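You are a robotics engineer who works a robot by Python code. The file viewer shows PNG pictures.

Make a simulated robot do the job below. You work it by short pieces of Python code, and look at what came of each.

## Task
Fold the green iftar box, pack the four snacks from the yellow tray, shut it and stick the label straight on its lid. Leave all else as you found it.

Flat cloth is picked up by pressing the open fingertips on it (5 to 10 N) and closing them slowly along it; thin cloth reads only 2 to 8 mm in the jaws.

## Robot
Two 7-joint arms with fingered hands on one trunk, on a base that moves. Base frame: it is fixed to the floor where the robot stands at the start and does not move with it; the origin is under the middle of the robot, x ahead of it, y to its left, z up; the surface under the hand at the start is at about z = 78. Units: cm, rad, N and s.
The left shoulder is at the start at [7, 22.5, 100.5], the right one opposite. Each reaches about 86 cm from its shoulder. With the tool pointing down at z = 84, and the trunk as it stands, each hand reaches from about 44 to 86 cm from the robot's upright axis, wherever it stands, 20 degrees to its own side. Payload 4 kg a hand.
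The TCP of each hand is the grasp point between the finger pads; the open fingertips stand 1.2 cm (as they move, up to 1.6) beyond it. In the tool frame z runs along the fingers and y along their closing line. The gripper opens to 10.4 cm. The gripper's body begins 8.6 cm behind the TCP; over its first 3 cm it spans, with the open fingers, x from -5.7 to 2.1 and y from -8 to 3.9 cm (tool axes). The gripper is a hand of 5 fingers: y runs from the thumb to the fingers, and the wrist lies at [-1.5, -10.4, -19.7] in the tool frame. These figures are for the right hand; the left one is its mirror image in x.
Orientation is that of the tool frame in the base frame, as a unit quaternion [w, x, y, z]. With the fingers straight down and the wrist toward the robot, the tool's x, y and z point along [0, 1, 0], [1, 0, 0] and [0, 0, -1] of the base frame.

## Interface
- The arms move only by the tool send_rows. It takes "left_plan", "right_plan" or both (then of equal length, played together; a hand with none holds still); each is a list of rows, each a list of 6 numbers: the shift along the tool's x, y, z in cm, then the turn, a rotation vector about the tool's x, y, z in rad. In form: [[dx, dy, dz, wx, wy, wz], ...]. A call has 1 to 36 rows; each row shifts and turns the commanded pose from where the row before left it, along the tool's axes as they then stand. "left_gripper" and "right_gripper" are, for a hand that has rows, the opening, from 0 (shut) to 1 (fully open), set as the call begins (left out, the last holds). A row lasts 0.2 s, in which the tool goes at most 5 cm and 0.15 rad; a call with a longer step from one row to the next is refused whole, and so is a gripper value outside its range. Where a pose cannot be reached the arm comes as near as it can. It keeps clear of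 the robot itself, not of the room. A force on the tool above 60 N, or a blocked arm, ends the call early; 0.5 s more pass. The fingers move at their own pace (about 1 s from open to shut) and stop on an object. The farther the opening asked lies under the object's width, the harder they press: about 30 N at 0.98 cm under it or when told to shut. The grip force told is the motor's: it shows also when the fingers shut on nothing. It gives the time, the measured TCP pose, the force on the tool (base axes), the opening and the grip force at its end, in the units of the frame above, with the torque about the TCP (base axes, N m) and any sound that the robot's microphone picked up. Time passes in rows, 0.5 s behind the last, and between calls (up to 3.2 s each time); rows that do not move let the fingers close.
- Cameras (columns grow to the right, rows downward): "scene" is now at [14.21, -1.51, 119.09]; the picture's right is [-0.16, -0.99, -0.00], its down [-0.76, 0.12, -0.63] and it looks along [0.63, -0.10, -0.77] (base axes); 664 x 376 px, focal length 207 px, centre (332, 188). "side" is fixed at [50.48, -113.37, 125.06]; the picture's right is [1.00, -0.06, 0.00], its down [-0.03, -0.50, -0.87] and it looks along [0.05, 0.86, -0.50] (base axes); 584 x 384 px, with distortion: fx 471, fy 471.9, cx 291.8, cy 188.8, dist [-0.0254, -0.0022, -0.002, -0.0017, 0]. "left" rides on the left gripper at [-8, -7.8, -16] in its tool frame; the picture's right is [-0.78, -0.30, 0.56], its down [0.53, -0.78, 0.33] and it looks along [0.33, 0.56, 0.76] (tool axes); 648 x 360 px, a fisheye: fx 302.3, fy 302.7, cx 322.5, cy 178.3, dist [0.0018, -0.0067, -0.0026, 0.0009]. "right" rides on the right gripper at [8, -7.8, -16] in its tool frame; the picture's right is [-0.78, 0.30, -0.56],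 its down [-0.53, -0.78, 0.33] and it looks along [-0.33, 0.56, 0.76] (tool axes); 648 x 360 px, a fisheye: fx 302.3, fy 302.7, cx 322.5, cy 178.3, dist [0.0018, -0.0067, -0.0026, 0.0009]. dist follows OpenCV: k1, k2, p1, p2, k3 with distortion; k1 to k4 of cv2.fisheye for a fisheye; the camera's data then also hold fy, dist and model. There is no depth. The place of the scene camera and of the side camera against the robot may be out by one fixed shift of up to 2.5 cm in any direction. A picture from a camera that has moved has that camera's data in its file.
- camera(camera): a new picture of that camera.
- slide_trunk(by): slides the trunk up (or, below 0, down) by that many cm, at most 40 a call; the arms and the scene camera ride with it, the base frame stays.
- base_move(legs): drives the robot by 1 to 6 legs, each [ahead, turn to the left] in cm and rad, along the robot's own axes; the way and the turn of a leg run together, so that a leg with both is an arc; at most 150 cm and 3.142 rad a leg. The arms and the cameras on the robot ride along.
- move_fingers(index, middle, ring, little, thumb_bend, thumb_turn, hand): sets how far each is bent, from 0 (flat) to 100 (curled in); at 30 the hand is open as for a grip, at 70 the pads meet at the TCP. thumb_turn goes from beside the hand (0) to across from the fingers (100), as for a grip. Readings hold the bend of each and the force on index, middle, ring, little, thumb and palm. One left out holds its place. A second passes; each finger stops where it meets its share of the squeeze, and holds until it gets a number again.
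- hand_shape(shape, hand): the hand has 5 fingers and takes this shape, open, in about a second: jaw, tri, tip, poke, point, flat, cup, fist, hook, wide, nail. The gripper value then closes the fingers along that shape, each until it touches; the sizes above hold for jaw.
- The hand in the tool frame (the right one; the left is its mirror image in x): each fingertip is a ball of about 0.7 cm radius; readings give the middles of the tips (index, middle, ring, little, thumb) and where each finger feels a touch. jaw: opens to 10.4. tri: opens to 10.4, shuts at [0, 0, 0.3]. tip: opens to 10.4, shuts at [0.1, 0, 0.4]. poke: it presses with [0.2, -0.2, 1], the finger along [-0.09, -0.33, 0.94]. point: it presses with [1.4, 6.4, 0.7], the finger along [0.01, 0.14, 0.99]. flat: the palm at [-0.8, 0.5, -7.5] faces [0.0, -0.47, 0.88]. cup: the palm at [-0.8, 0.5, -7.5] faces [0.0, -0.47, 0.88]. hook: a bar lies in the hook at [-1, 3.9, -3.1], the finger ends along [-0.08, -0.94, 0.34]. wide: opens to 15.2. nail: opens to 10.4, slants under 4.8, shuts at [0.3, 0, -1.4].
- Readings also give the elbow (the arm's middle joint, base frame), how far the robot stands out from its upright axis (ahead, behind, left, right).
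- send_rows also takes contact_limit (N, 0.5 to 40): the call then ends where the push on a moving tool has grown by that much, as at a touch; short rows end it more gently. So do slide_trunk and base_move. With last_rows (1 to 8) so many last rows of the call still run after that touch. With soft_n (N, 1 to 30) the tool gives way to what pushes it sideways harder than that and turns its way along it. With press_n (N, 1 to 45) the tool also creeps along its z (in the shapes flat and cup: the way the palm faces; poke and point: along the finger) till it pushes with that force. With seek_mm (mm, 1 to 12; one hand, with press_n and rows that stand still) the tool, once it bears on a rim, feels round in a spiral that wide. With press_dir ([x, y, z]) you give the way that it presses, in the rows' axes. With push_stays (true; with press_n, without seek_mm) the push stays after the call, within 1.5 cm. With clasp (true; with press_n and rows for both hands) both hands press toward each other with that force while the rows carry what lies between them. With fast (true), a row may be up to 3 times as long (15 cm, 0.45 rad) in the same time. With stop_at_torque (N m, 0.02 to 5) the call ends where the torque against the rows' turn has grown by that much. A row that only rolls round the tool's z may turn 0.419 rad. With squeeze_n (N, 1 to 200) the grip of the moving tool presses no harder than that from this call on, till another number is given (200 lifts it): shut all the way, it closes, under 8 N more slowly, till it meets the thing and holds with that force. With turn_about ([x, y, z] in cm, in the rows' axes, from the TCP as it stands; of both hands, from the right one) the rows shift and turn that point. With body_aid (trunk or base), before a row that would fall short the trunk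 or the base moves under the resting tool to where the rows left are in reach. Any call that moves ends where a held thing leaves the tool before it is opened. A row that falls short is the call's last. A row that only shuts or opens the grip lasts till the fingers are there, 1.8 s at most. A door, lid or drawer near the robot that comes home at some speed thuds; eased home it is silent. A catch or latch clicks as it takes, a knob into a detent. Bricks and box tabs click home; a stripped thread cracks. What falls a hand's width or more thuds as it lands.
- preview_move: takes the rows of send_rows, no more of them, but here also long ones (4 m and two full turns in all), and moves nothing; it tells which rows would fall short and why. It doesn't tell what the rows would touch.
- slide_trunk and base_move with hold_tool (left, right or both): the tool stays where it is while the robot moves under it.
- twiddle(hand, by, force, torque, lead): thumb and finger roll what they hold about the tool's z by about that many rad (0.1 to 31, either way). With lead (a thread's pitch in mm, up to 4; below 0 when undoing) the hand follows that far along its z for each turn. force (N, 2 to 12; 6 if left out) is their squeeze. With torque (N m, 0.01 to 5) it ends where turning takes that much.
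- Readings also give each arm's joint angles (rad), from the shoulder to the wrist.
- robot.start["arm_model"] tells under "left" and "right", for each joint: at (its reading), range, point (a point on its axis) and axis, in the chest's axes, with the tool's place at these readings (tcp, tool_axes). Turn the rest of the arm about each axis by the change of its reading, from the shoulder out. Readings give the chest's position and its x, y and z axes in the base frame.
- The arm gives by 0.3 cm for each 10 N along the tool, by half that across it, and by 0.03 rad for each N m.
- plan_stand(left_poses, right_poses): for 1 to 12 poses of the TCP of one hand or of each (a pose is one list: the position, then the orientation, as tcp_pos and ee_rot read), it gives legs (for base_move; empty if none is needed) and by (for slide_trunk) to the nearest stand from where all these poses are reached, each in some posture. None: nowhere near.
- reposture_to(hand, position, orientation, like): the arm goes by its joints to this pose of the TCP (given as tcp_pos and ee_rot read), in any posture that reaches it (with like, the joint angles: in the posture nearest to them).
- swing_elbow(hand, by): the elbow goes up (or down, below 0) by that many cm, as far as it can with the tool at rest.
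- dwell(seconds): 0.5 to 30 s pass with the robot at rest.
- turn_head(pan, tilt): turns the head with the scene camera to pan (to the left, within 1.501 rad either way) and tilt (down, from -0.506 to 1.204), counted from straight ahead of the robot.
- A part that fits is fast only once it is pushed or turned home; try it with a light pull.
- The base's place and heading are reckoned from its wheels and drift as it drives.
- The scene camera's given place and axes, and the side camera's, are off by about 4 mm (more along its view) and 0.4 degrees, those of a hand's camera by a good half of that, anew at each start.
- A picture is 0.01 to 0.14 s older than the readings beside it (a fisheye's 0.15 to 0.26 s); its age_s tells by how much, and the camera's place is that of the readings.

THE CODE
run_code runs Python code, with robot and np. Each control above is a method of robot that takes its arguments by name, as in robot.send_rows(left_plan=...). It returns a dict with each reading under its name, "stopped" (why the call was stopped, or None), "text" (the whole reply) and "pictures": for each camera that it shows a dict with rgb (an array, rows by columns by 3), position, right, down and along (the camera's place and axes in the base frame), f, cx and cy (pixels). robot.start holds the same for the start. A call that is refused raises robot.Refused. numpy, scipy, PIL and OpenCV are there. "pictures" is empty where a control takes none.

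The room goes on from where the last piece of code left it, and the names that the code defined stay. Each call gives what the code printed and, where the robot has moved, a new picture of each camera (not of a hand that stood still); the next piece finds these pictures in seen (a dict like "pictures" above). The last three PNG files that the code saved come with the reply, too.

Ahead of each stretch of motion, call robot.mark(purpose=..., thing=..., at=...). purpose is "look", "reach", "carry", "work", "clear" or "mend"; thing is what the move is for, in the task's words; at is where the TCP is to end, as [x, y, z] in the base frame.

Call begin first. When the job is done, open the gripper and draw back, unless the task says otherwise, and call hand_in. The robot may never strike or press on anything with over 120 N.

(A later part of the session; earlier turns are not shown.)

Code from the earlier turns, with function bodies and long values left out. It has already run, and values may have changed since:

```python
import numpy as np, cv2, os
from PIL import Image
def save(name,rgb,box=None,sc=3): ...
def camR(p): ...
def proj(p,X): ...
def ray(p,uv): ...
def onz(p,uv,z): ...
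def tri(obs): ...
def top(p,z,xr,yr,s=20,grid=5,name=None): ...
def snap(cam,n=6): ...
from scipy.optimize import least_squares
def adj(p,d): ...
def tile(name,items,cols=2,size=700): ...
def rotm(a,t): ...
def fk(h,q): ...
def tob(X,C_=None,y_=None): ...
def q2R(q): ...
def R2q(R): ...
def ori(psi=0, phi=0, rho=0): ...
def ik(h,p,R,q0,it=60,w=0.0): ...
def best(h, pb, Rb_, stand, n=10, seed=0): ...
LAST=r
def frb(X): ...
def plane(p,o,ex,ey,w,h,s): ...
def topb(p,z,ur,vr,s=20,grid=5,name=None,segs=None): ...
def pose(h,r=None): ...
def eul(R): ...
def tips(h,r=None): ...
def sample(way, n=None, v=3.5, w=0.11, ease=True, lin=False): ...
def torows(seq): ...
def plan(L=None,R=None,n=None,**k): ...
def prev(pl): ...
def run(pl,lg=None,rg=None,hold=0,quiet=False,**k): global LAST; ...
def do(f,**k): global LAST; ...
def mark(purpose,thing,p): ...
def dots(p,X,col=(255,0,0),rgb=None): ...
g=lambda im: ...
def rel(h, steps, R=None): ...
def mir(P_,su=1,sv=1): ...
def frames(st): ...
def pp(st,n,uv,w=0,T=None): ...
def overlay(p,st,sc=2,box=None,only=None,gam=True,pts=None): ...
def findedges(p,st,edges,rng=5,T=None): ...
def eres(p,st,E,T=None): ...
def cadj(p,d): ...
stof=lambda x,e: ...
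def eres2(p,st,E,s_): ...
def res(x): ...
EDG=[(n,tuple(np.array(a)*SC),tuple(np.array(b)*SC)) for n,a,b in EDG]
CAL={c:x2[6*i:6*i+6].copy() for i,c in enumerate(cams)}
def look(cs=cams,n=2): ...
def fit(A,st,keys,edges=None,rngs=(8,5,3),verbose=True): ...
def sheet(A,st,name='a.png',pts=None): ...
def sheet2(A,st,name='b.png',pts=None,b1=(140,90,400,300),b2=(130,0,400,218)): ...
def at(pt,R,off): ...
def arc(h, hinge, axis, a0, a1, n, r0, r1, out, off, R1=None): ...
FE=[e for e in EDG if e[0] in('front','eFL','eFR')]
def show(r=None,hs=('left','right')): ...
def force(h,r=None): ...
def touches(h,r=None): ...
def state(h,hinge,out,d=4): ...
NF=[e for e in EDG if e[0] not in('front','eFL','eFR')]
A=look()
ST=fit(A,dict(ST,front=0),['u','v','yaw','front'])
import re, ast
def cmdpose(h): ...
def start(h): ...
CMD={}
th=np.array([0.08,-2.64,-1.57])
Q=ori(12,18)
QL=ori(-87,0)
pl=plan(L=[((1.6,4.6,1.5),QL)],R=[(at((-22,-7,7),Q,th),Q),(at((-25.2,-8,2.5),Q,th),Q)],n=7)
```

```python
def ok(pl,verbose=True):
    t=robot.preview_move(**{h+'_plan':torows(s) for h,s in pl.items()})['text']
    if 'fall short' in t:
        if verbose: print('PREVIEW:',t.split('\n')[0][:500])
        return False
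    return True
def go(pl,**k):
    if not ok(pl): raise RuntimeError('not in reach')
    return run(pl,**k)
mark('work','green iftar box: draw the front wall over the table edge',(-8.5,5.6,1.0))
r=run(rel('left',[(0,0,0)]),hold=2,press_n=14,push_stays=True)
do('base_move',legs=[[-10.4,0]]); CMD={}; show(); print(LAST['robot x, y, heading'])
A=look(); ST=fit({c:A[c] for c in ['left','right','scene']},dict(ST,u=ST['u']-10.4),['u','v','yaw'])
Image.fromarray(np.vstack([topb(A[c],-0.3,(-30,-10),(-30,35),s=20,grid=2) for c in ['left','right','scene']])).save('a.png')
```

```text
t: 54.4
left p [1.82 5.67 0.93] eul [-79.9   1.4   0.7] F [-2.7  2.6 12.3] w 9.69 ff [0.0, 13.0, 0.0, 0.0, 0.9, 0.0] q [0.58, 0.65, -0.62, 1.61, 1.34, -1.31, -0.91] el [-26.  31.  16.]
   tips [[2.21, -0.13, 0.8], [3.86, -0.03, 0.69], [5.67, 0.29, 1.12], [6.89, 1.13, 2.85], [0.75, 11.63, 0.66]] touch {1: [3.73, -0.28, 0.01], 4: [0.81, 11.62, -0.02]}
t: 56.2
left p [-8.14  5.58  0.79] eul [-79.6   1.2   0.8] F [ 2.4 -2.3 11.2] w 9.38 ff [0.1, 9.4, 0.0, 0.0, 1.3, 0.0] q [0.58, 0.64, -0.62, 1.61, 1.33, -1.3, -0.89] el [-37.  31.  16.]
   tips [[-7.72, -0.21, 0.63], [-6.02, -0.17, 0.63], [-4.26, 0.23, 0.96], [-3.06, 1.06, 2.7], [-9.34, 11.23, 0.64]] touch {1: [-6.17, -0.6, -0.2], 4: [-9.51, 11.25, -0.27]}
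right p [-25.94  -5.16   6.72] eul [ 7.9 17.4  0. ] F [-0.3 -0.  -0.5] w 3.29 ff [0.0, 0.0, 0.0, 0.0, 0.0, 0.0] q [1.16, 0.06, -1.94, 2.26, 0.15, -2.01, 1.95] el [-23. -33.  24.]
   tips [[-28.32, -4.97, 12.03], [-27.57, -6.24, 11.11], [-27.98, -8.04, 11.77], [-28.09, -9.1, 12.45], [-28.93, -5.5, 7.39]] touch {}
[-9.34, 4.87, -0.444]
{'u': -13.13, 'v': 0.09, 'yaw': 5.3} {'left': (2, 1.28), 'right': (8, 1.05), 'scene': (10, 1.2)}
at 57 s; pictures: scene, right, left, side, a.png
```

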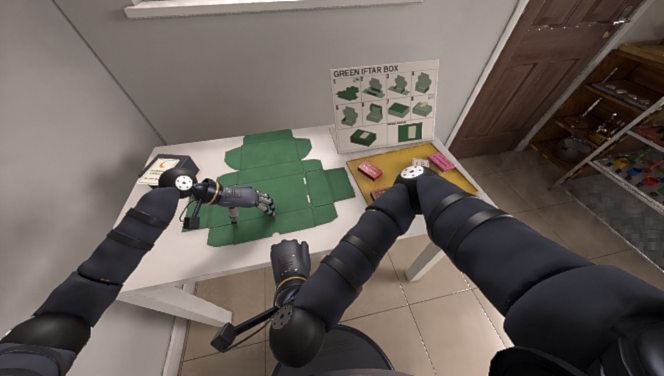

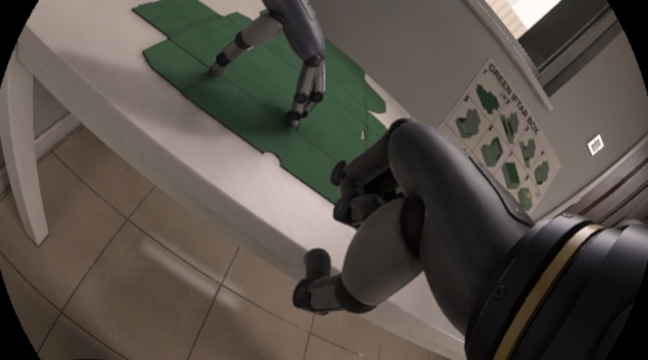

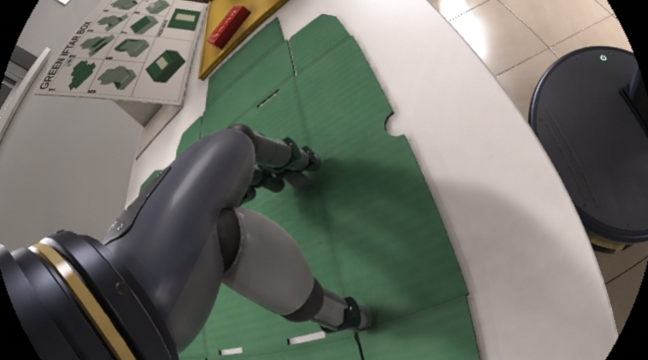

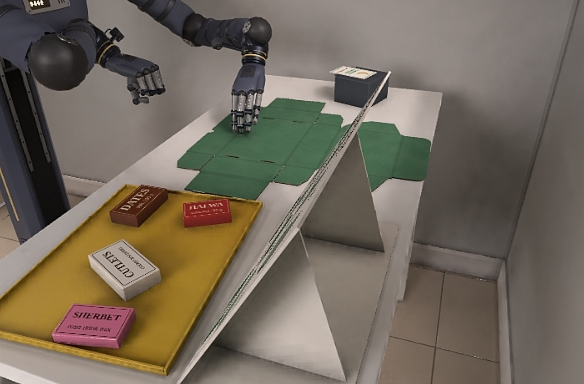

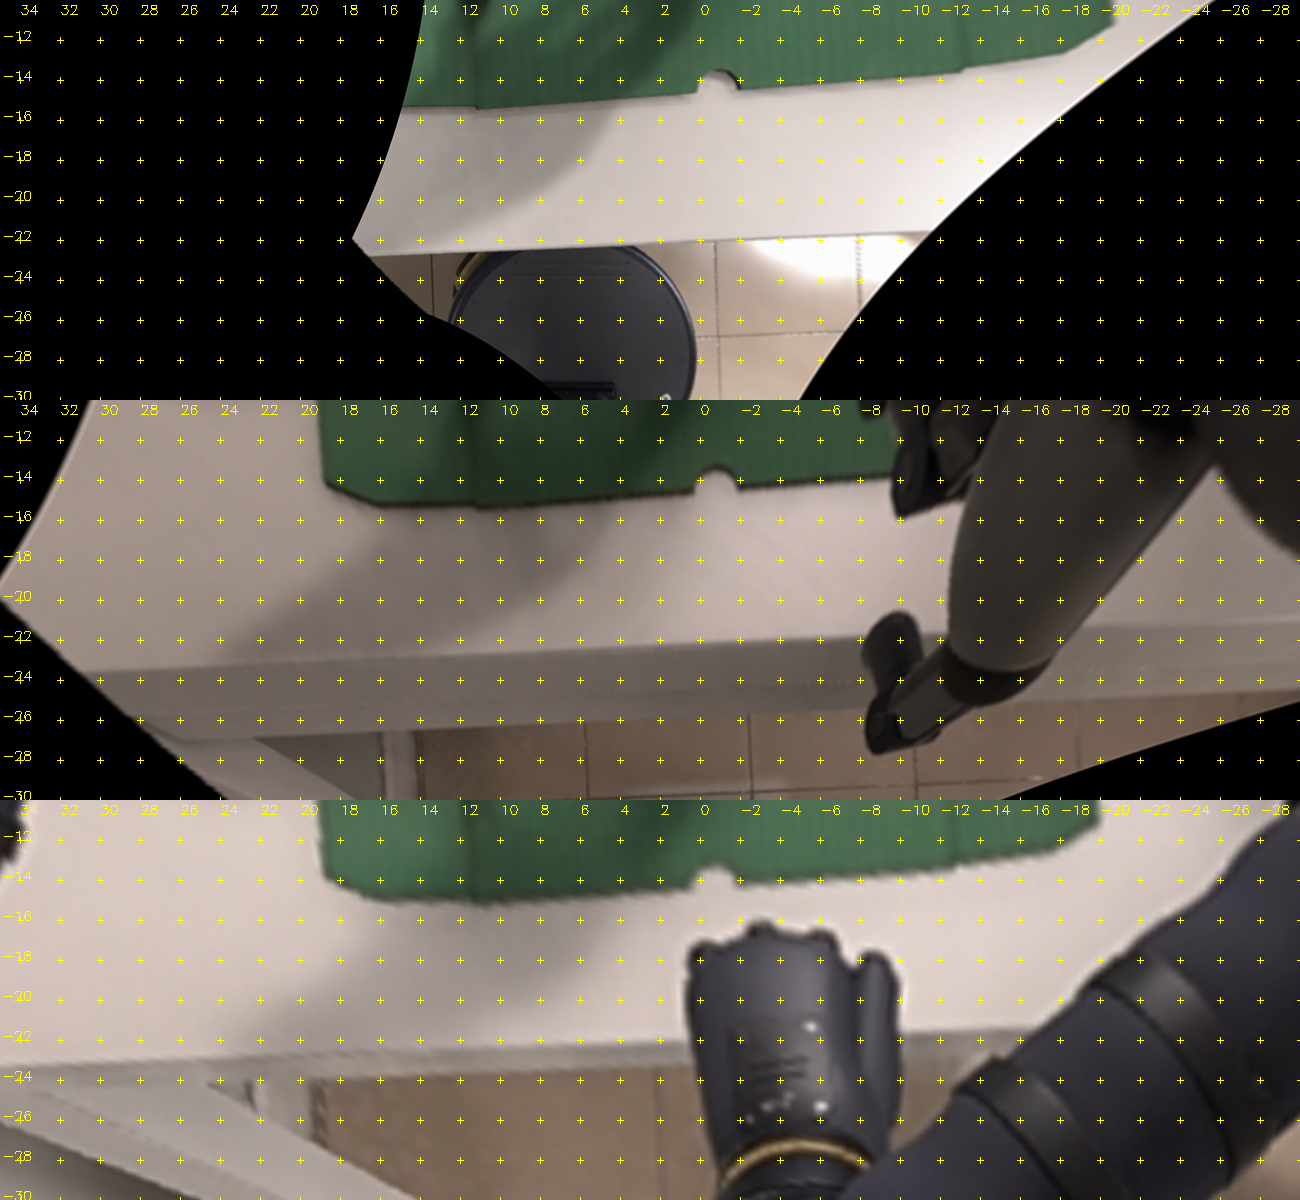

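```python
ST=fit({c:A[c] for c in ['left','right','scene']},dict(ST,u=0.6,v=0.3,yaw=4.5),['u','v','yaw'])
mark('mend','green iftar box: hold the floor',(0.8,3,-0.3))
do('hand_shape',shape='wide',hand='left'); CMD={}; print(LAST['left_fingertips'],start('left')[0])
QL=ori(-86,0)
r=go(plan(L=[((-4,4.3,1.3),ori(-83,0)),((0.6,3.0,0.6),QL)],v=2.5),lg=0.88); print(LAST['left_fingertips'])
```

```text
{'u': 0.6, 'v': 0.28, 'yaw': 4.37} {'left': (63, 0.42), 'right': (51, 0.75), 'scene': (96, 0.45)}
[[-0.64, 8.08, -1.21], [1.08, 8.04, -1.16], [2.79, 8.14, -1.51], [4.61, 7.45, -3.5], [0.02, -8.34, -1.39]] [-8.10908782  5.57155831  0.78864835]
t: 59.6
left p [0.61 2.9  0.76] eul [-85.8   0.2  -0.1] F [-0.7  0.1  0.1] w 13.4 ff [0.1, 0.1, 0.0, 0.0, 0.0, 0.0] q [0.86, 0.4, -0.7, 1.1, 1.35, -1.39, -1.17] el [-28.  23.  19.]
   tips [[0.53, -4.03, 1.31], [2.25, -4.16, 1.32], [3.95, -4.32, 1.75], [5.48, -3.55, 3.57], [0.12, 9.78, 1.17]] touch {}
[[-0.59, 6.91, -0.52], [1.12, 7.16, -0.53], [2.8, 7.45, -0.96], [4.38, 6.8, -2.79], [0.01, -6.89, -0.44]]
at 60 s; pictures: scene, left, side
```

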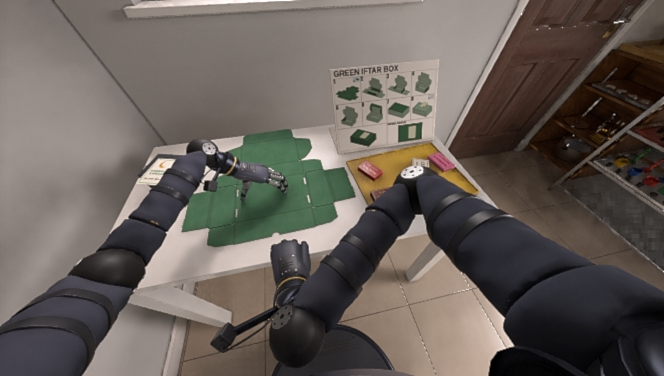

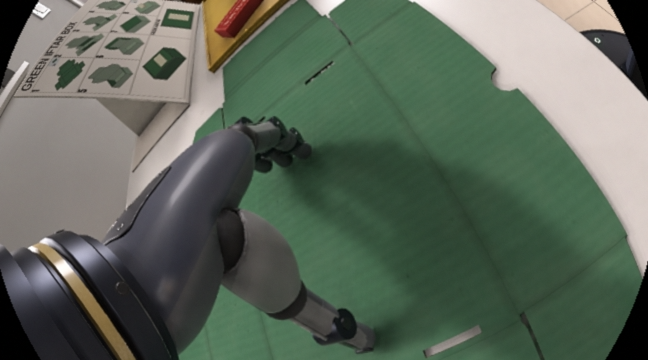

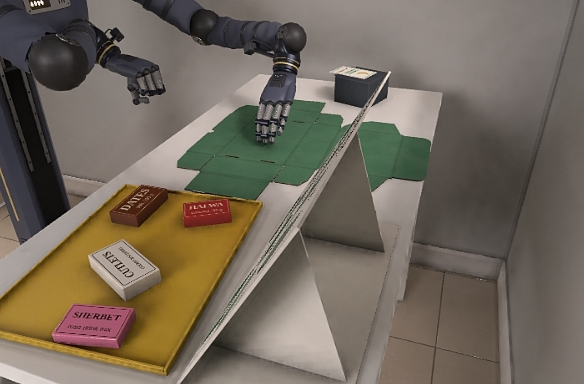

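```python
mark('work','green iftar box: draw the front wall over the table edge',(-8.9,3,0.2))
r=run(rel('left',[(0,0,-0.3)]),hold=3,press_n=8)
p0,Q0=start('left')
pl=plan(L=[(p0+np.array([-9.6,0,0]),rotm([0,0,1],np.radians(-2.4))@Q0)],n=10)
r=go(pl,press_n=8,push_stays=True)
A=look(); ST=fit({c:A[c] for c in ['left','right','scene']},dict(ST,u=-8.8,v=0.3,yaw=2),['u','v','yaw'])
```

```text
t: 60.6
left p [ 0.51  3.13 -0.02] eul [-85.7   0.7  -0.1] F [-0.1  1.   5.6] w 13.37 ff [0.0, 5.2, 0.0, 0.0, 1.7, 0.1] q [0.85, 0.39, -0.7, 1.08, 1.35, -1.38, -1.18] el [-28.  23.  19.]
   tips [[0.48, -4.27, 0.62], [2.04, -4.15, 0.71], [3.85, -4.08, 1.03], [5.32, -3.41, 2.81], [-0.03, 10.5, 0.56]] touch {1: [2.12, -4.52, -0.02], 4: [-0.03, 10.58, 0.02]}
t: 63.1
left p [-8.86  3.16  0.03] eul [-88.1   0.6   0. ] F [0.6 0.8 9.9] w 13.83 ff [1.9, 2.7, 0.1, 0.0, 6.1, 0.0] q [0.62, 0.57, -0.67, 1.56, 1.35, -1.37, -1.0] el [-35.  29.  16.]
   tips [[-9.17, -3.6, 0.57], [-7.37, -4.23, 0.76], [-5.81, -4.18, 1.07], [-4.35, -3.58, 2.96], [-9.06, 10.23, 0.63]] touch {0: [-9.32, -3.9, 0.05], 1: [-7.61, -4.57, -0.0], 4: [-9.15, 10.16, -0.02]}
{'u': -15.07, 'v': -4.78, 'yaw': 12.89} {'left': (1, 0.01), 'right': (4, 0.5), 'scene': (4, 0.53)}
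at 63 s; pictures: scene, left, side
```

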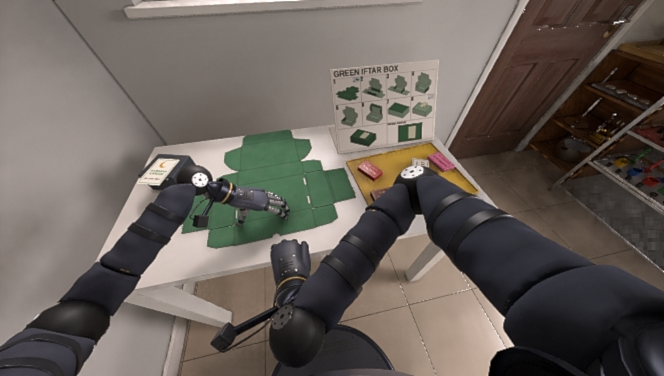

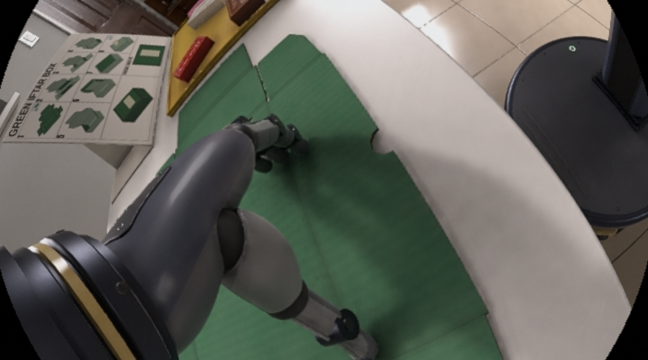

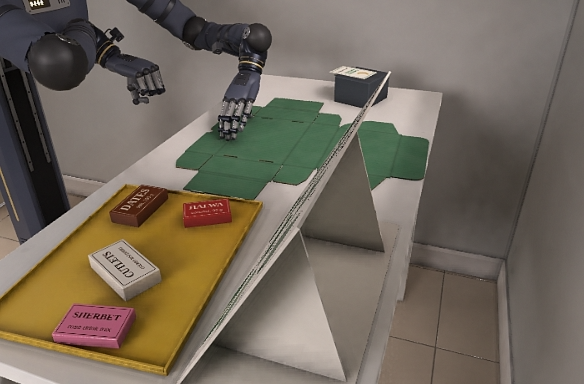

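```python
ST=fit({c:A[c] for c in ['left','right','scene']},dict(ST,u=0.2,v=0.3,yaw=4.4),['u','v','yaw'])
eR=pp(ST,'inR',[(7.45,-23)])[0]; eL=pp(ST,'inL',[(7.45,23)])[0]; print(eR,eL)
mark('mend','green iftar box: back edges of the side panels',(5,-23,1))
do('move_fingers',hand='right',index=32); CMD={}; iR=np.array(LAST['right_fingertips'][0]); iL=np.array([-0.6,7.05,-0.5]); print(iR)
QR=ori(4,0); QL=ori(-4,-6)
pl=plan(L=[(start('left')[0]+np.array([0,1.5,3]),ori(-78,0)),((-4,15,5),ori(-35,-3)),(at(eL+np.array([1.5,-0.4,2.2]),QL,iL),QL),(at(eL+np.array([1.5,-0.4,0.85]),QL,iL),QL)],
        R=[((-14,-15,8),ori(6,10)),(at(eR+np.array([1.4,0,3]),QR,iR),QR),(at(eR+np.array([1.4,0,0.85]),QR,iR),QR)])
r=go(pl)
```

```text
{'u': 0.13, 'v': 0.4, 'yaw': 4.37} {'left': (54, 0.55), 'right': (61, 0.65), 'scene': (93, 0.45)}
[  9.31047093 -21.96256027  -0.05      ] [ 5.80443891 23.90363359 -0.05      ]
[ 0.67  0.51 -2.66]
t: 65.4 | stopped in row 3 (left hand): the held thing left the tool; the commanded pose is now the measured one
left p [-8.84  3.73  1.  ] eul [-84.3  -0.2  -0.2] F [ 0.4 -0.1 -0.3] w 13.31 ff [0.0, 0.0, 0.0, 0.0, 0.1, 0.1] q [0.61, 0.6, -0.66, 1.61, 1.32, -1.36, -0.91] el [-35.  29.  16.]
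   tips [[-8.7, -3.64, 1.53], [-7.03, -3.56, 1.54], [-5.32, -3.41, 1.93], [-3.91, -2.87, 3.89], [-9.56, 11.12, 1.77]] touch {}
right p [-24.39  -6.54   7.29] eul [ 7.3 16.7  0.3] F [ 0.5  0.3 -0.8] w 2.39 ff [0.1, 0.0, 0.0, 0.0, 0.0, 0.1] q [1.18, 0.14, -1.91, 2.28, 0.16, -1.96, 1.92] el [-22. -36.  25.]
   tips [[-23.68, -5.87, 8.77], [-25.97, -7.61, 11.7], [-26.39, -9.41, 12.36], [-26.5, -10.47, 13.04], [-27.37, -6.84, 8.0]] touch {}
at 65 s; pictures: scene, right, left, side
```

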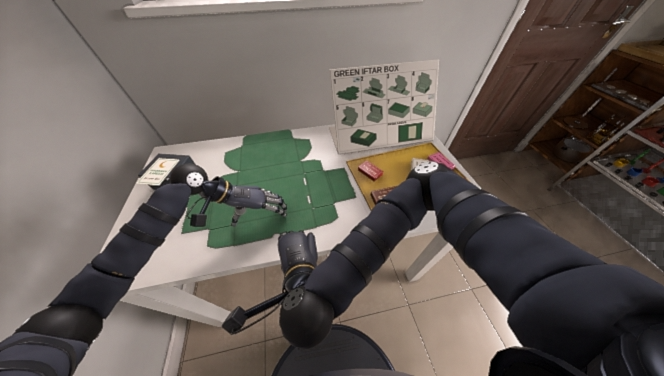

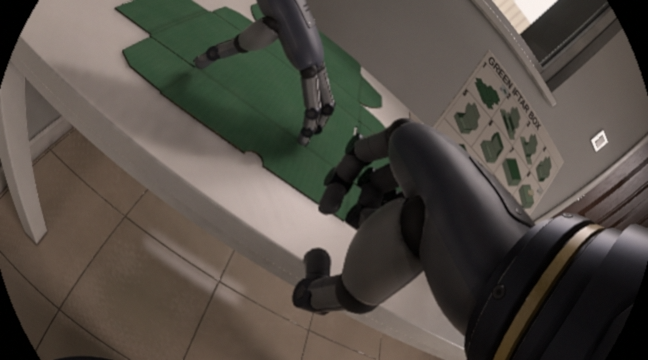

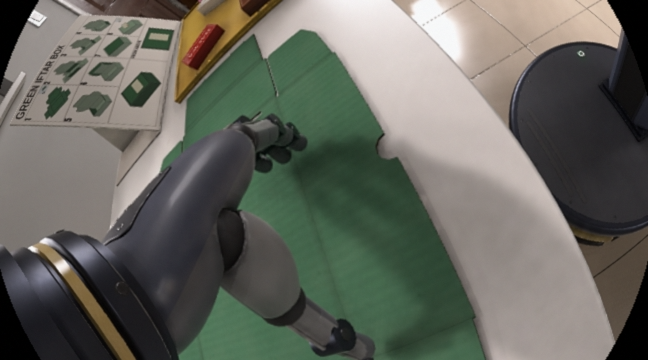

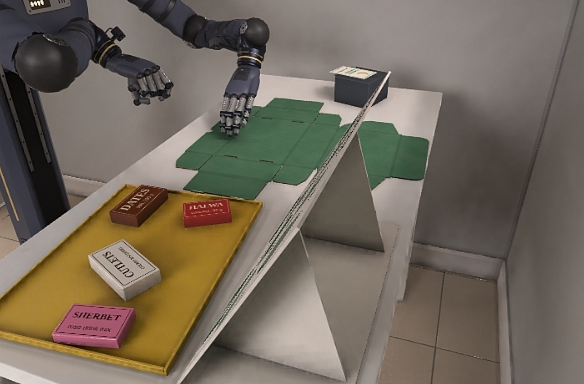

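```python
print(LAST['right_bend'],LAST['right_fingertips'])
do('move_fingers',hand='right',index=32); print(LAST['right_bend'],LAST['right_fingertips'],LAST['t'])
```

```text
[74.0, 93.0, 95.0, 96.0, 45.0, 100.0] [[0.58, 1.18, -1.19], [-0.84, -0.36, -4.72], [-2.57, -0.79, -5.54], [-3.6, -0.83, -6.27], [0.08, -2.66, -1.54]]
[56.0, 93.0, 95.0, 96.0, 45.0, 100.0] [[0.6, 2.76, 0.09], [-0.84, -0.36, -4.72], [-2.57, -0.79, -5.54], [-3.6, -0.83, -6.27], [0.08, -2.66, -1.54]] 66.7
at 67 s; pictures: scene, right, side
```

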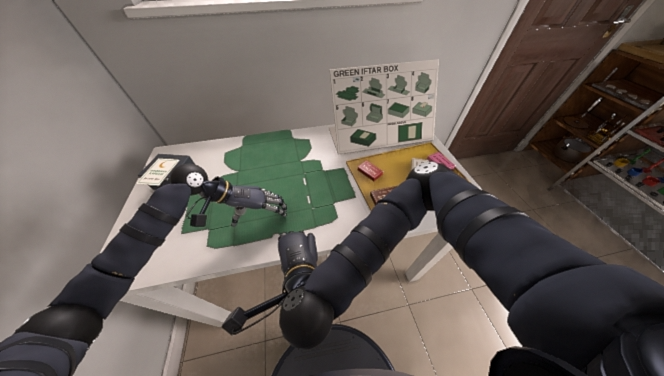

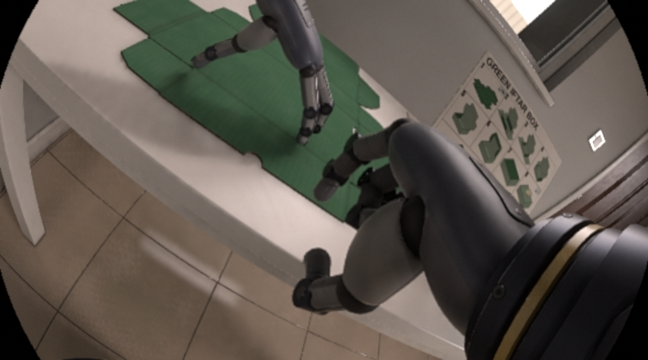

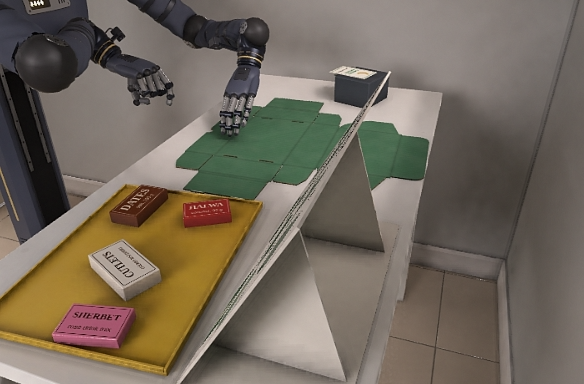

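```python
CMD={}; iR=np.array([0.55,5.55,0.35])
pl=plan(L=[((-4,14,4.5),ori(-40,-3)),(at(eL+np.array([1.5,-0.4,1.6]),QL,iL),QL)],
        R=[((-12,-15,8),ori(6,10)),(at(eR+np.array([1.4,0,1.9]),QR,iR),QR)])
r=go(pl); print(LAST['right_bend'])
```

```text
t: 70.2
left p [ 0.3  24.68  1.58] eul [-3.9 -6.1 -0.2] F [ 0.5 -0.9  0.2] w 13.3 ff [0.0, 0.0, 0.1, 0.0, 0.1, 0.1] q [0.55, 0.74, -0.43, 1.5, 0.74, -1.23, 0.21] el [-38.  33.  18.]
   tips [[7.61, 23.59, 1.35], [7.81, 25.25, 1.36], [7.99, 26.96, 1.74], [7.89, 28.43, 3.74], [-7.05, 25.11, 3.02]] touch {}
right p [  5.11 -22.76   1.94] eul [ 4.3 -0.3  0.4] F [-0.1 -0.2  0. ] w 6.98 ff [0.1, 0.0, 0.0, 0.0, 0.0, 0.0] q [1.36, 0.52, -1.76, 1.44, 0.81, -0.91, 1.18] el [-24. -48.  32.]
   tips [[10.64, -21.72, 1.48], [4.84, -23.65, 6.66], [4.54, -25.41, 7.47], [4.58, -26.44, 8.19], [2.46, -22.88, 3.49]] touch {}
[32.0, 93.0, 95.0, 96.0, 44.0, 100.0]
at 70 s; pictures: scene, right, left, side
```

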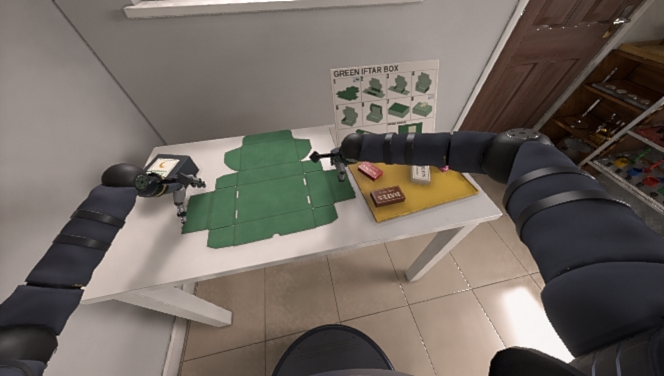

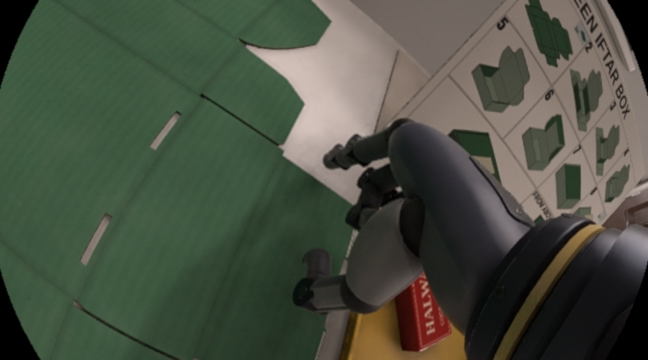

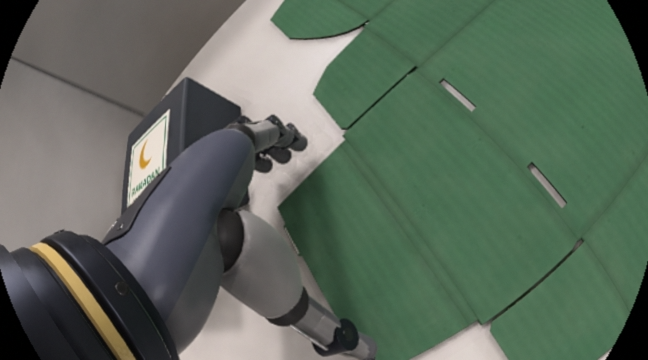

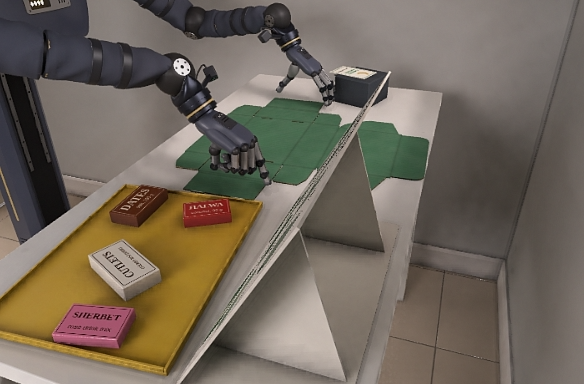

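```python
A3=look(n=3); ST=fit({c:A3[c] for c in ['left','right','scene']},ST,['u','v','yaw']); ST3=dict(ST)
mark('work','green iftar box: draw the front wall over the table edge',(-5.4,-22.8,0.9))
pl=dict(rel('left',[(0,0,-0.6)]+[(0,0,0)]*4),**rel('right',[(0,0,-0.7)]+[(0,0,0)]*4))
r=go(pl,press_n=2.5)
pl=plan(L=[(start('left')[0]+np.array([-9.2,0,0]),start('left')[1])],R=[(start('right')[0]+np.array([-10.5,0,0]),start('right')[1])],n=12)
r=go(pl,press_n=2.5)
A=look(); ST=fit({c:A[c] for c in ['left','right','scene']},dict(ST,u=-8.7,v=0.3,yaw=2),['u','v','yaw'])
```

```text
{'u': 0.33, 'v': 0.39, 'yaw': 4.74} {'left': (30, 0.8), 'right': (23, 0.48), 'scene': (103, 0.33)}
t: 71.5
left p [ 0.31 24.67  0.62] eul [-4.  -5.9  0.1] F [ 0.  -0.1  0.2] w 13.3 ff [0.1, 0.8, 0.1, 0.1, 0.0, 0.0] q [0.53, 0.74, -0.43, 1.48, 0.74, -1.21, 0.2] el [-38.  33.  17.]
   tips [[7.62, 23.57, 0.41], [7.82, 25.23, 0.43], [8.0, 26.94, 0.82], [7.89, 28.39, 2.82], [-7.05, 25.11, 2.04]] touch {1: [8.1, 24.94, -0.39]}
right p [  5.17 -22.84   0.73] eul [ 4.2 -0.3  0.4] F [ 0.2  0.3 -0.1] w 6.98 ff [0.0, 0.1, 0.1, 0.0, 0.0, 0.1] q [1.34, 0.51, -1.76, 1.42, 0.78, -0.9, 1.19] el [-23. -48.  31.]
   tips [[10.7, -21.81, 0.27], [4.9, -23.73, 5.45], [4.6, -25.49, 6.26], [4.64, -26.53, 6.98], [2.52, -22.96, 2.28]] touch {}
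t: 74.4
left p [-9.06 24.58  0.51] eul [-4.  -5.8  0.1] F [ 0.4 -0.2  2.1] w 13.38 ff [0.1, 1.7, 0.0, 0.1, 0.0, 0.0] q [0.21, 0.92, -0.31, 1.85, 0.75, -1.19, 0.37] el [-46.  38.  19.]
   tips [[-1.76, 23.48, 0.42], [-1.43, 25.18, 0.24], [-1.37, 26.85, 0.72], [-1.48, 28.31, 2.72], [-16.42, 25.02, 1.91]] touch {1: [-1.74, 25.16, -0.3]}
right p [ -5.23 -22.72   0.19] eul [4.2 0.  0.4] F [0.1 0.2 2.5] w 7.63 ff [2.0, 0.0, 0.1, 0.0, 0.0, 0.0] q [1.26, 0.68, -1.75, 1.84, 0.55, -1.1, 1.43] el [-27. -52.  29.]
   tips [[1.01, -21.62, 0.11], [-5.53, -23.62, 4.9], [-5.83, -25.38, 5.71], [-5.8, -26.42, 6.43], [-7.89, -22.85, 1.73]] touch {0: [1.0, -21.7, -0.4]}
{'u': -8.18, 'v': 0.45, 'yaw': 2.63} {'left': (24, 0.87), 'right': (19, 0.61), 'scene': (93, 0.55)}
at 74 s; pictures: scene, right, left, side
```

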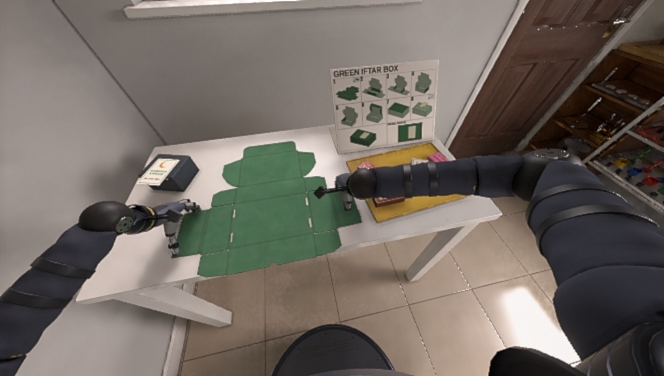

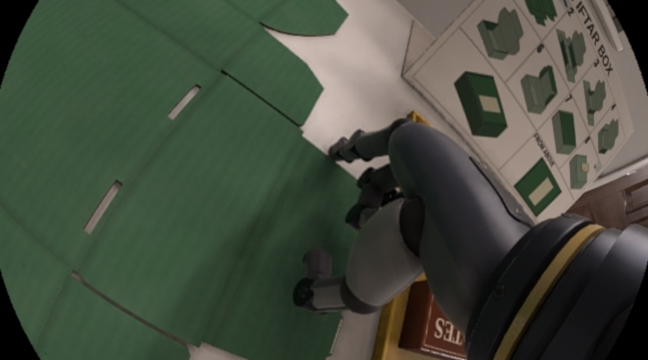

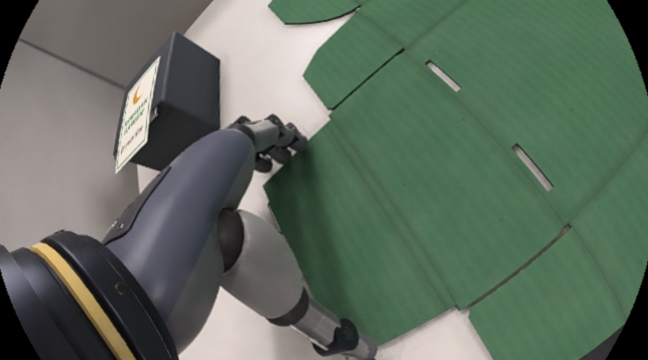

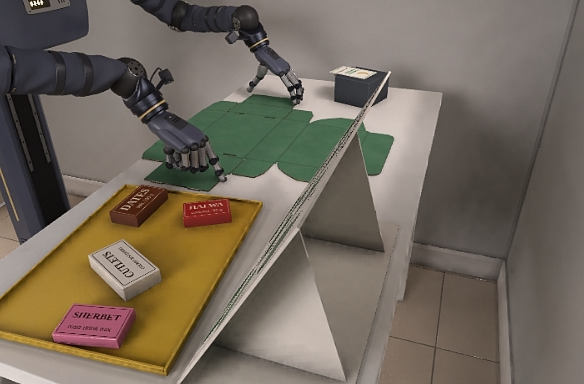

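```python
pl=dict(rel('left',[(-0.4,0,0)]*3+[(0.3,0,0.4),(0.2,0,1.2)]),**rel('right',[(-0.43,0,0)]*3+[(0.3,0,0.5),(0.2,0,1.5)]))
r=go(pl,quiet=True); print(r['stopped'])
A4=look(n=3); ST=fit({c:A4[c] for c in ['left','right','scene']},dict(ST,u=-9.4),['u','v','yaw']); ST4=dict(ST)
# side camera again, after the base move
E=[(A3['side'],ST3),(A4['side'],ST4)]; d=np.zeros(6)
for rg in (8,4,3):
    EE=[(p,s_,findedges(cadj(p,d),s_,EDG,rng=rg)) for p,s_ in E]
    d=least_squares(lambda d:np.concatenate([eres(cadj(p,d),s_,e)/0.5 for p,s_,e in EE]+[d[:3]/0.5,d[3:]/0.002]),d,loss='soft_l1').x
print(d.round(3),[len(e) for _,_,e in EE]); CAL['side']=CAL['side']+d
```

```text
None
{'u': -9.38, 'v': 0.52, 'yaw': 2.18} {'left': (32, 0.57), 'right': (24, 0.42), 'scene': (82, 0.38)}
[ 0.529  0.034  0.07  -0.001  0.003  0.001] [90, 77]
at 76 s; pictures: scene, right, left, side
```

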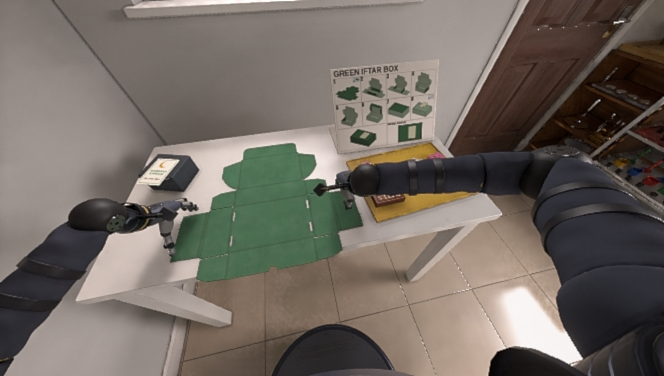

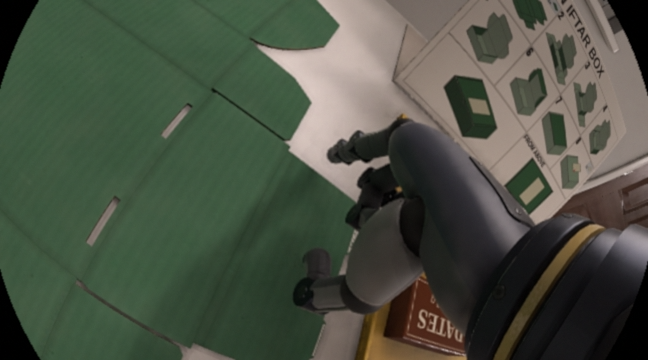

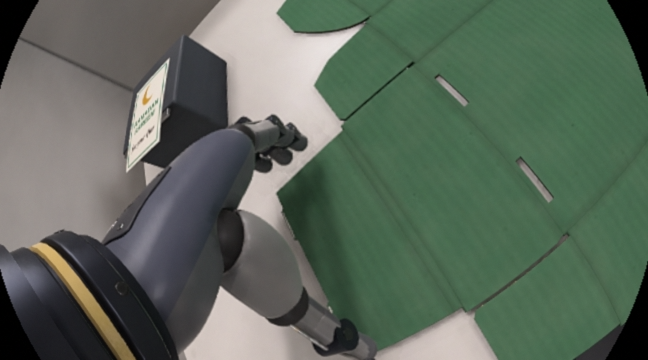

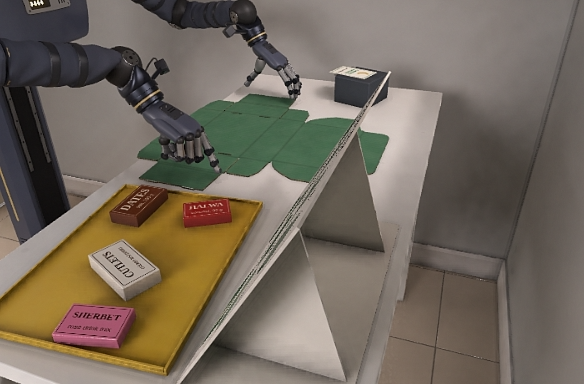

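```python
def B(uvz,st=None):
    st=ST if st is None else st; return rotm([0,0,1],np.radians(st['yaw']))@np.array(uvz,float)+np.array([st['u'],st['v'],0])
def O(psi=0,phi=0,rho=0): return ori(psi+ST['yaw'],phi,rho)
mark('reach','green iftar box: front wall from below',(-23.5,-9,-1.9))
do('move_fingers',hand='right',index=100); CMD={}
Q=O(8,18); QL=O(-88,0)
pl=plan(L=[(B((1,14,4)),O(-45,-3)),(B((-0.3,3.0,0.7)),QL)],R=[(at(B((-12,-14,6)),Q,th),Q),(at(B((-16.8,-8.5,3)),Q,th),Q)])
r=go(pl); print(LAST['right_bend'],LAST['right_fingertips'])
mark('work','green iftar box: hold the floor down',B((-0.3,3,0)))
r=run(rel('left',[(0,0,-0.4)]),hold=3,press_n=30,push_stays=True)
```

```text
t: 80.7
left p [-9.75  3.44  0.84] eul [-86.    0.3   0.2] F [-0.6 -0.7 -0.7] w 13.23 ff [0.1, 0.1, 0.1, 0.1, 0.0, 0.1] q [0.6, 0.62, -0.68, 1.63, 1.35, -1.35, -0.93] el [-35.  30.  16.]
   tips [[-9.84, -3.92, 1.53], [-8.15, -3.84, 1.42], [-6.43, -3.79, 1.85], [-5.02, -3.27, 3.82], [-10.34, 10.9, 1.45]] touch {}
right p [-22.95  -8.17   2.31] eul [10.  17.9 -0.3] F [0.5 0.6 0.5] w 2.67 ff [0.0, 0.1, 0.0, 0.0, 0.1, 0.1] q [1.01, 0.28, -1.92, 2.21, -0.09, -1.8, 1.77] el [-26. -40.  20.]
   tips [[-25.56, -8.11, 7.03], [-24.57, -9.28, 6.7], [-24.92, -11.1, 7.35], [-25.0, -12.15, 8.04], [-25.92, -8.61, 2.96]] touch {}
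[97.0, 93.0, 95.0, 96.0, 45.0, 100.0] [[0.49, -0.99, -5.28], [-0.84, -0.36, -4.72], [-2.57, -0.79, -5.54], [-3.6, -0.83, -6.27], [0.08, -2.66, -1.54]]
t: 82.0
left p [-9.75  3.41 -0.11] eul [-85.7   1.    0.9] F [-1.8  3.7 19.7] w 13.43 ff [0.2, 14.0, 0.0, 0.1, 12.1, 0.0] q [0.58, 0.61, -0.68, 1.6, 1.34, -1.31, -0.96] el [-36.  30.  16.]
   tips [[-9.82, -3.93, 0.66], [-8.25, -3.98, 0.82], [-6.42, -3.79, 1.02], [-5.03, -3.24, 3.01], [-10.32, 10.89, 0.54]] touch {1: [-8.44, -4.34, 0.08], 4: [-10.35, 10.86, -0.05]}
at 82 s; pictures: scene, right, left, side
```

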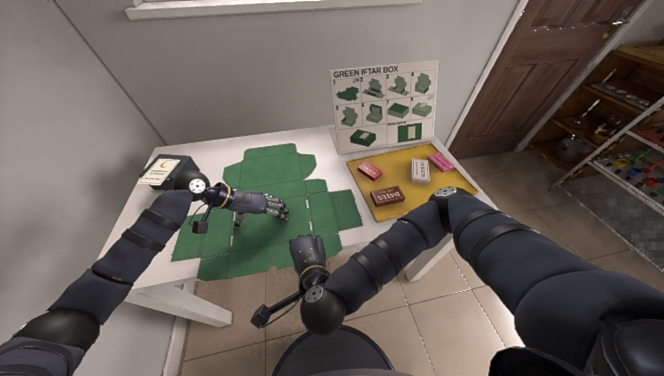

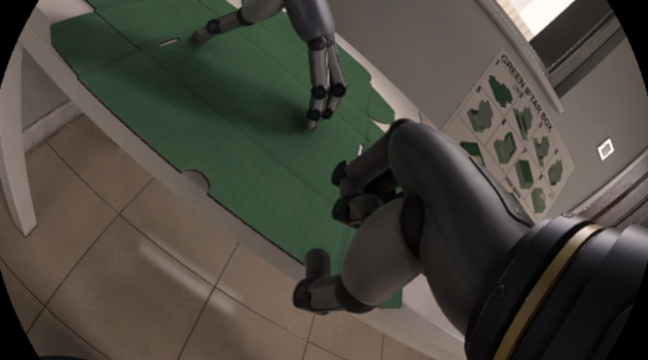

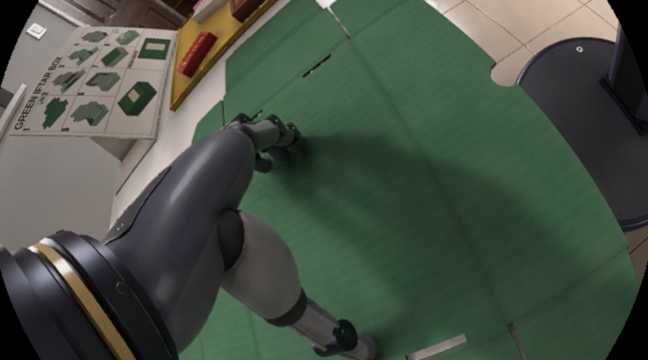

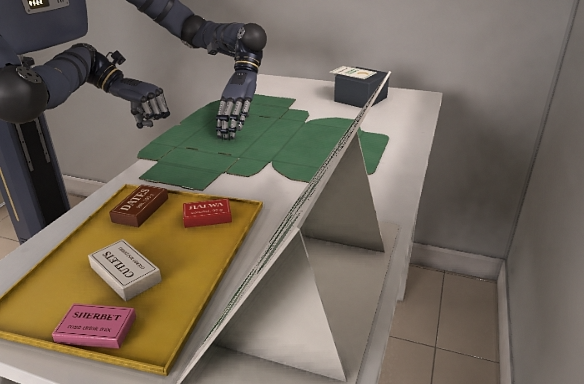

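```python
mark('work','green iftar box: front wall',B((-4,-8.5,5)))
def ballF(t,s=6.3,d=0.95,v=-8.5):
    t=np.radians(t); return B((-7.96-s*np.cos(t)-d*np.sin(t),v,-0.15+s*np.sin(t)-d*np.cos(t)))
r=go(plan(R=[(at(B((-16.8,-8.5,-0.6)),Q,th),Q),(at(B((-16.2,-8.5,-1.4)),Q,th),Q),(at(B((-14.35,-8.5,-1.4)),Q,th),Q)],v=1.6),quiet=True)
outF=rotm([0,0,1],np.radians(ST['yaw']))@np.array([-1.,0,0]); hingeF=B((-7.96,-8.5,-0.15))
def through(h,pts,Qs,off): return {h:[start(h)]+[(at(p,Q_,off),Q_) for p,Q_ in zip(pts,Qs)]}
for angs in ([3,10,17,24,30],[38,46,54,62]):
    r=go(through('right',[ballF(a,6.3-a/200) for a in angs],[Q]*len(angs),th),hold=2,quiet=True)
    print(angs[-1],r['stopped'],state('right',hingeF,outF),force('right').round(1),force('left').round(1),r['text'].split('\n')[1][:80])
```

```text
30 None {'a': np.float64(22.4), 'r': 6.23, 'N': -0.7, 'T': 5.2, 'off': array([-0.03,  0.21, -0.37])} [-1.3 -1.1 -5. ] [-5.1  6.3 30. ] left_tcp_pos: [41.89, -4.22, 78.32]
62 None {'a': np.float64(54.5), 'r': 6.0, 'N': -1.4, 'T': 4.6, 'off': array([ 0.04,  0.35, -0.14])} [-2.9 -1.3 -3.8] [-3.5  4.2 29.5] left_tcp_pos: [41.92, -4.28, 78.19]
at 88 s; pictures: scene, right, side
```

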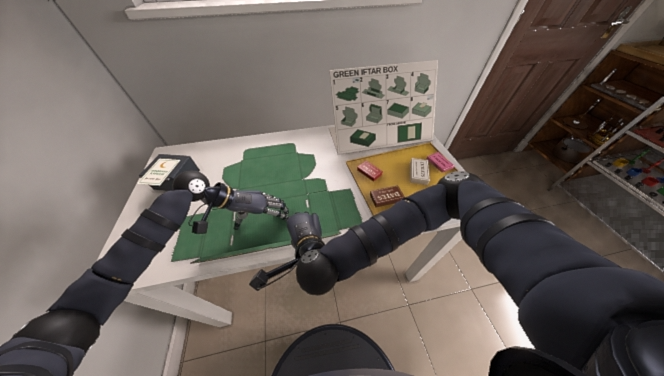

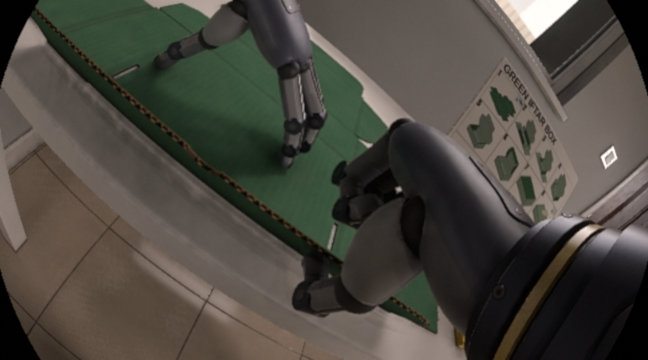

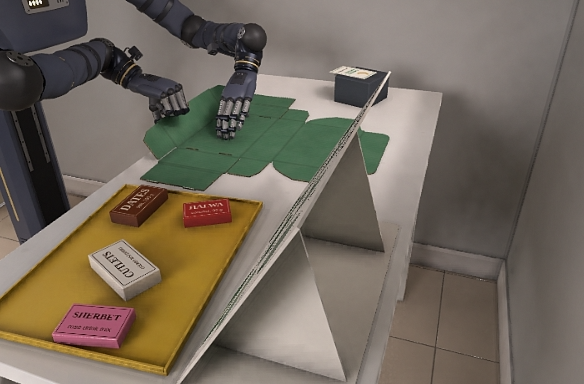

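```python
angs=[72,82,92,101,109,116]
r=go(through('right',[ballF(a,5.9) for a in angs],[Q]*len(angs),th),hold=2,quiet=True)
print(r['stopped'],state('right',hingeF,outF),force('right').round(1))
A=look(); ST=fit(A,ST,['u','v','yaw'],edges=NF); s2=fit(A,dict(ST,front=109),['front'],edges=FE,rngs=(8,4,3)); sheet(A,s2); sheet2(A,s2)
```

```text
None {'a': np.float64(113.4), 'r': 5.71, 'N': -2.0, 'T': 4.0, 'off': array([-0.3 ,  0.49,  0.75])} [-4.5 -0.1 -0.3]
{'u': -9.17, 'v': 0.46, 'yaw': 2.59} {'left': (11, 0.29), 'right': (17, 1.03), 'side': (46, 0.19), 'scene': (52, 0.45)}
{'front': 111.49} {'left': (2, 1.6), 'right': (1, 0.93), 'side': (13, 0.89), 'scene': (1, 1.64)}
at 90 s; pictures: scene, right, side, a.png, b.png
```

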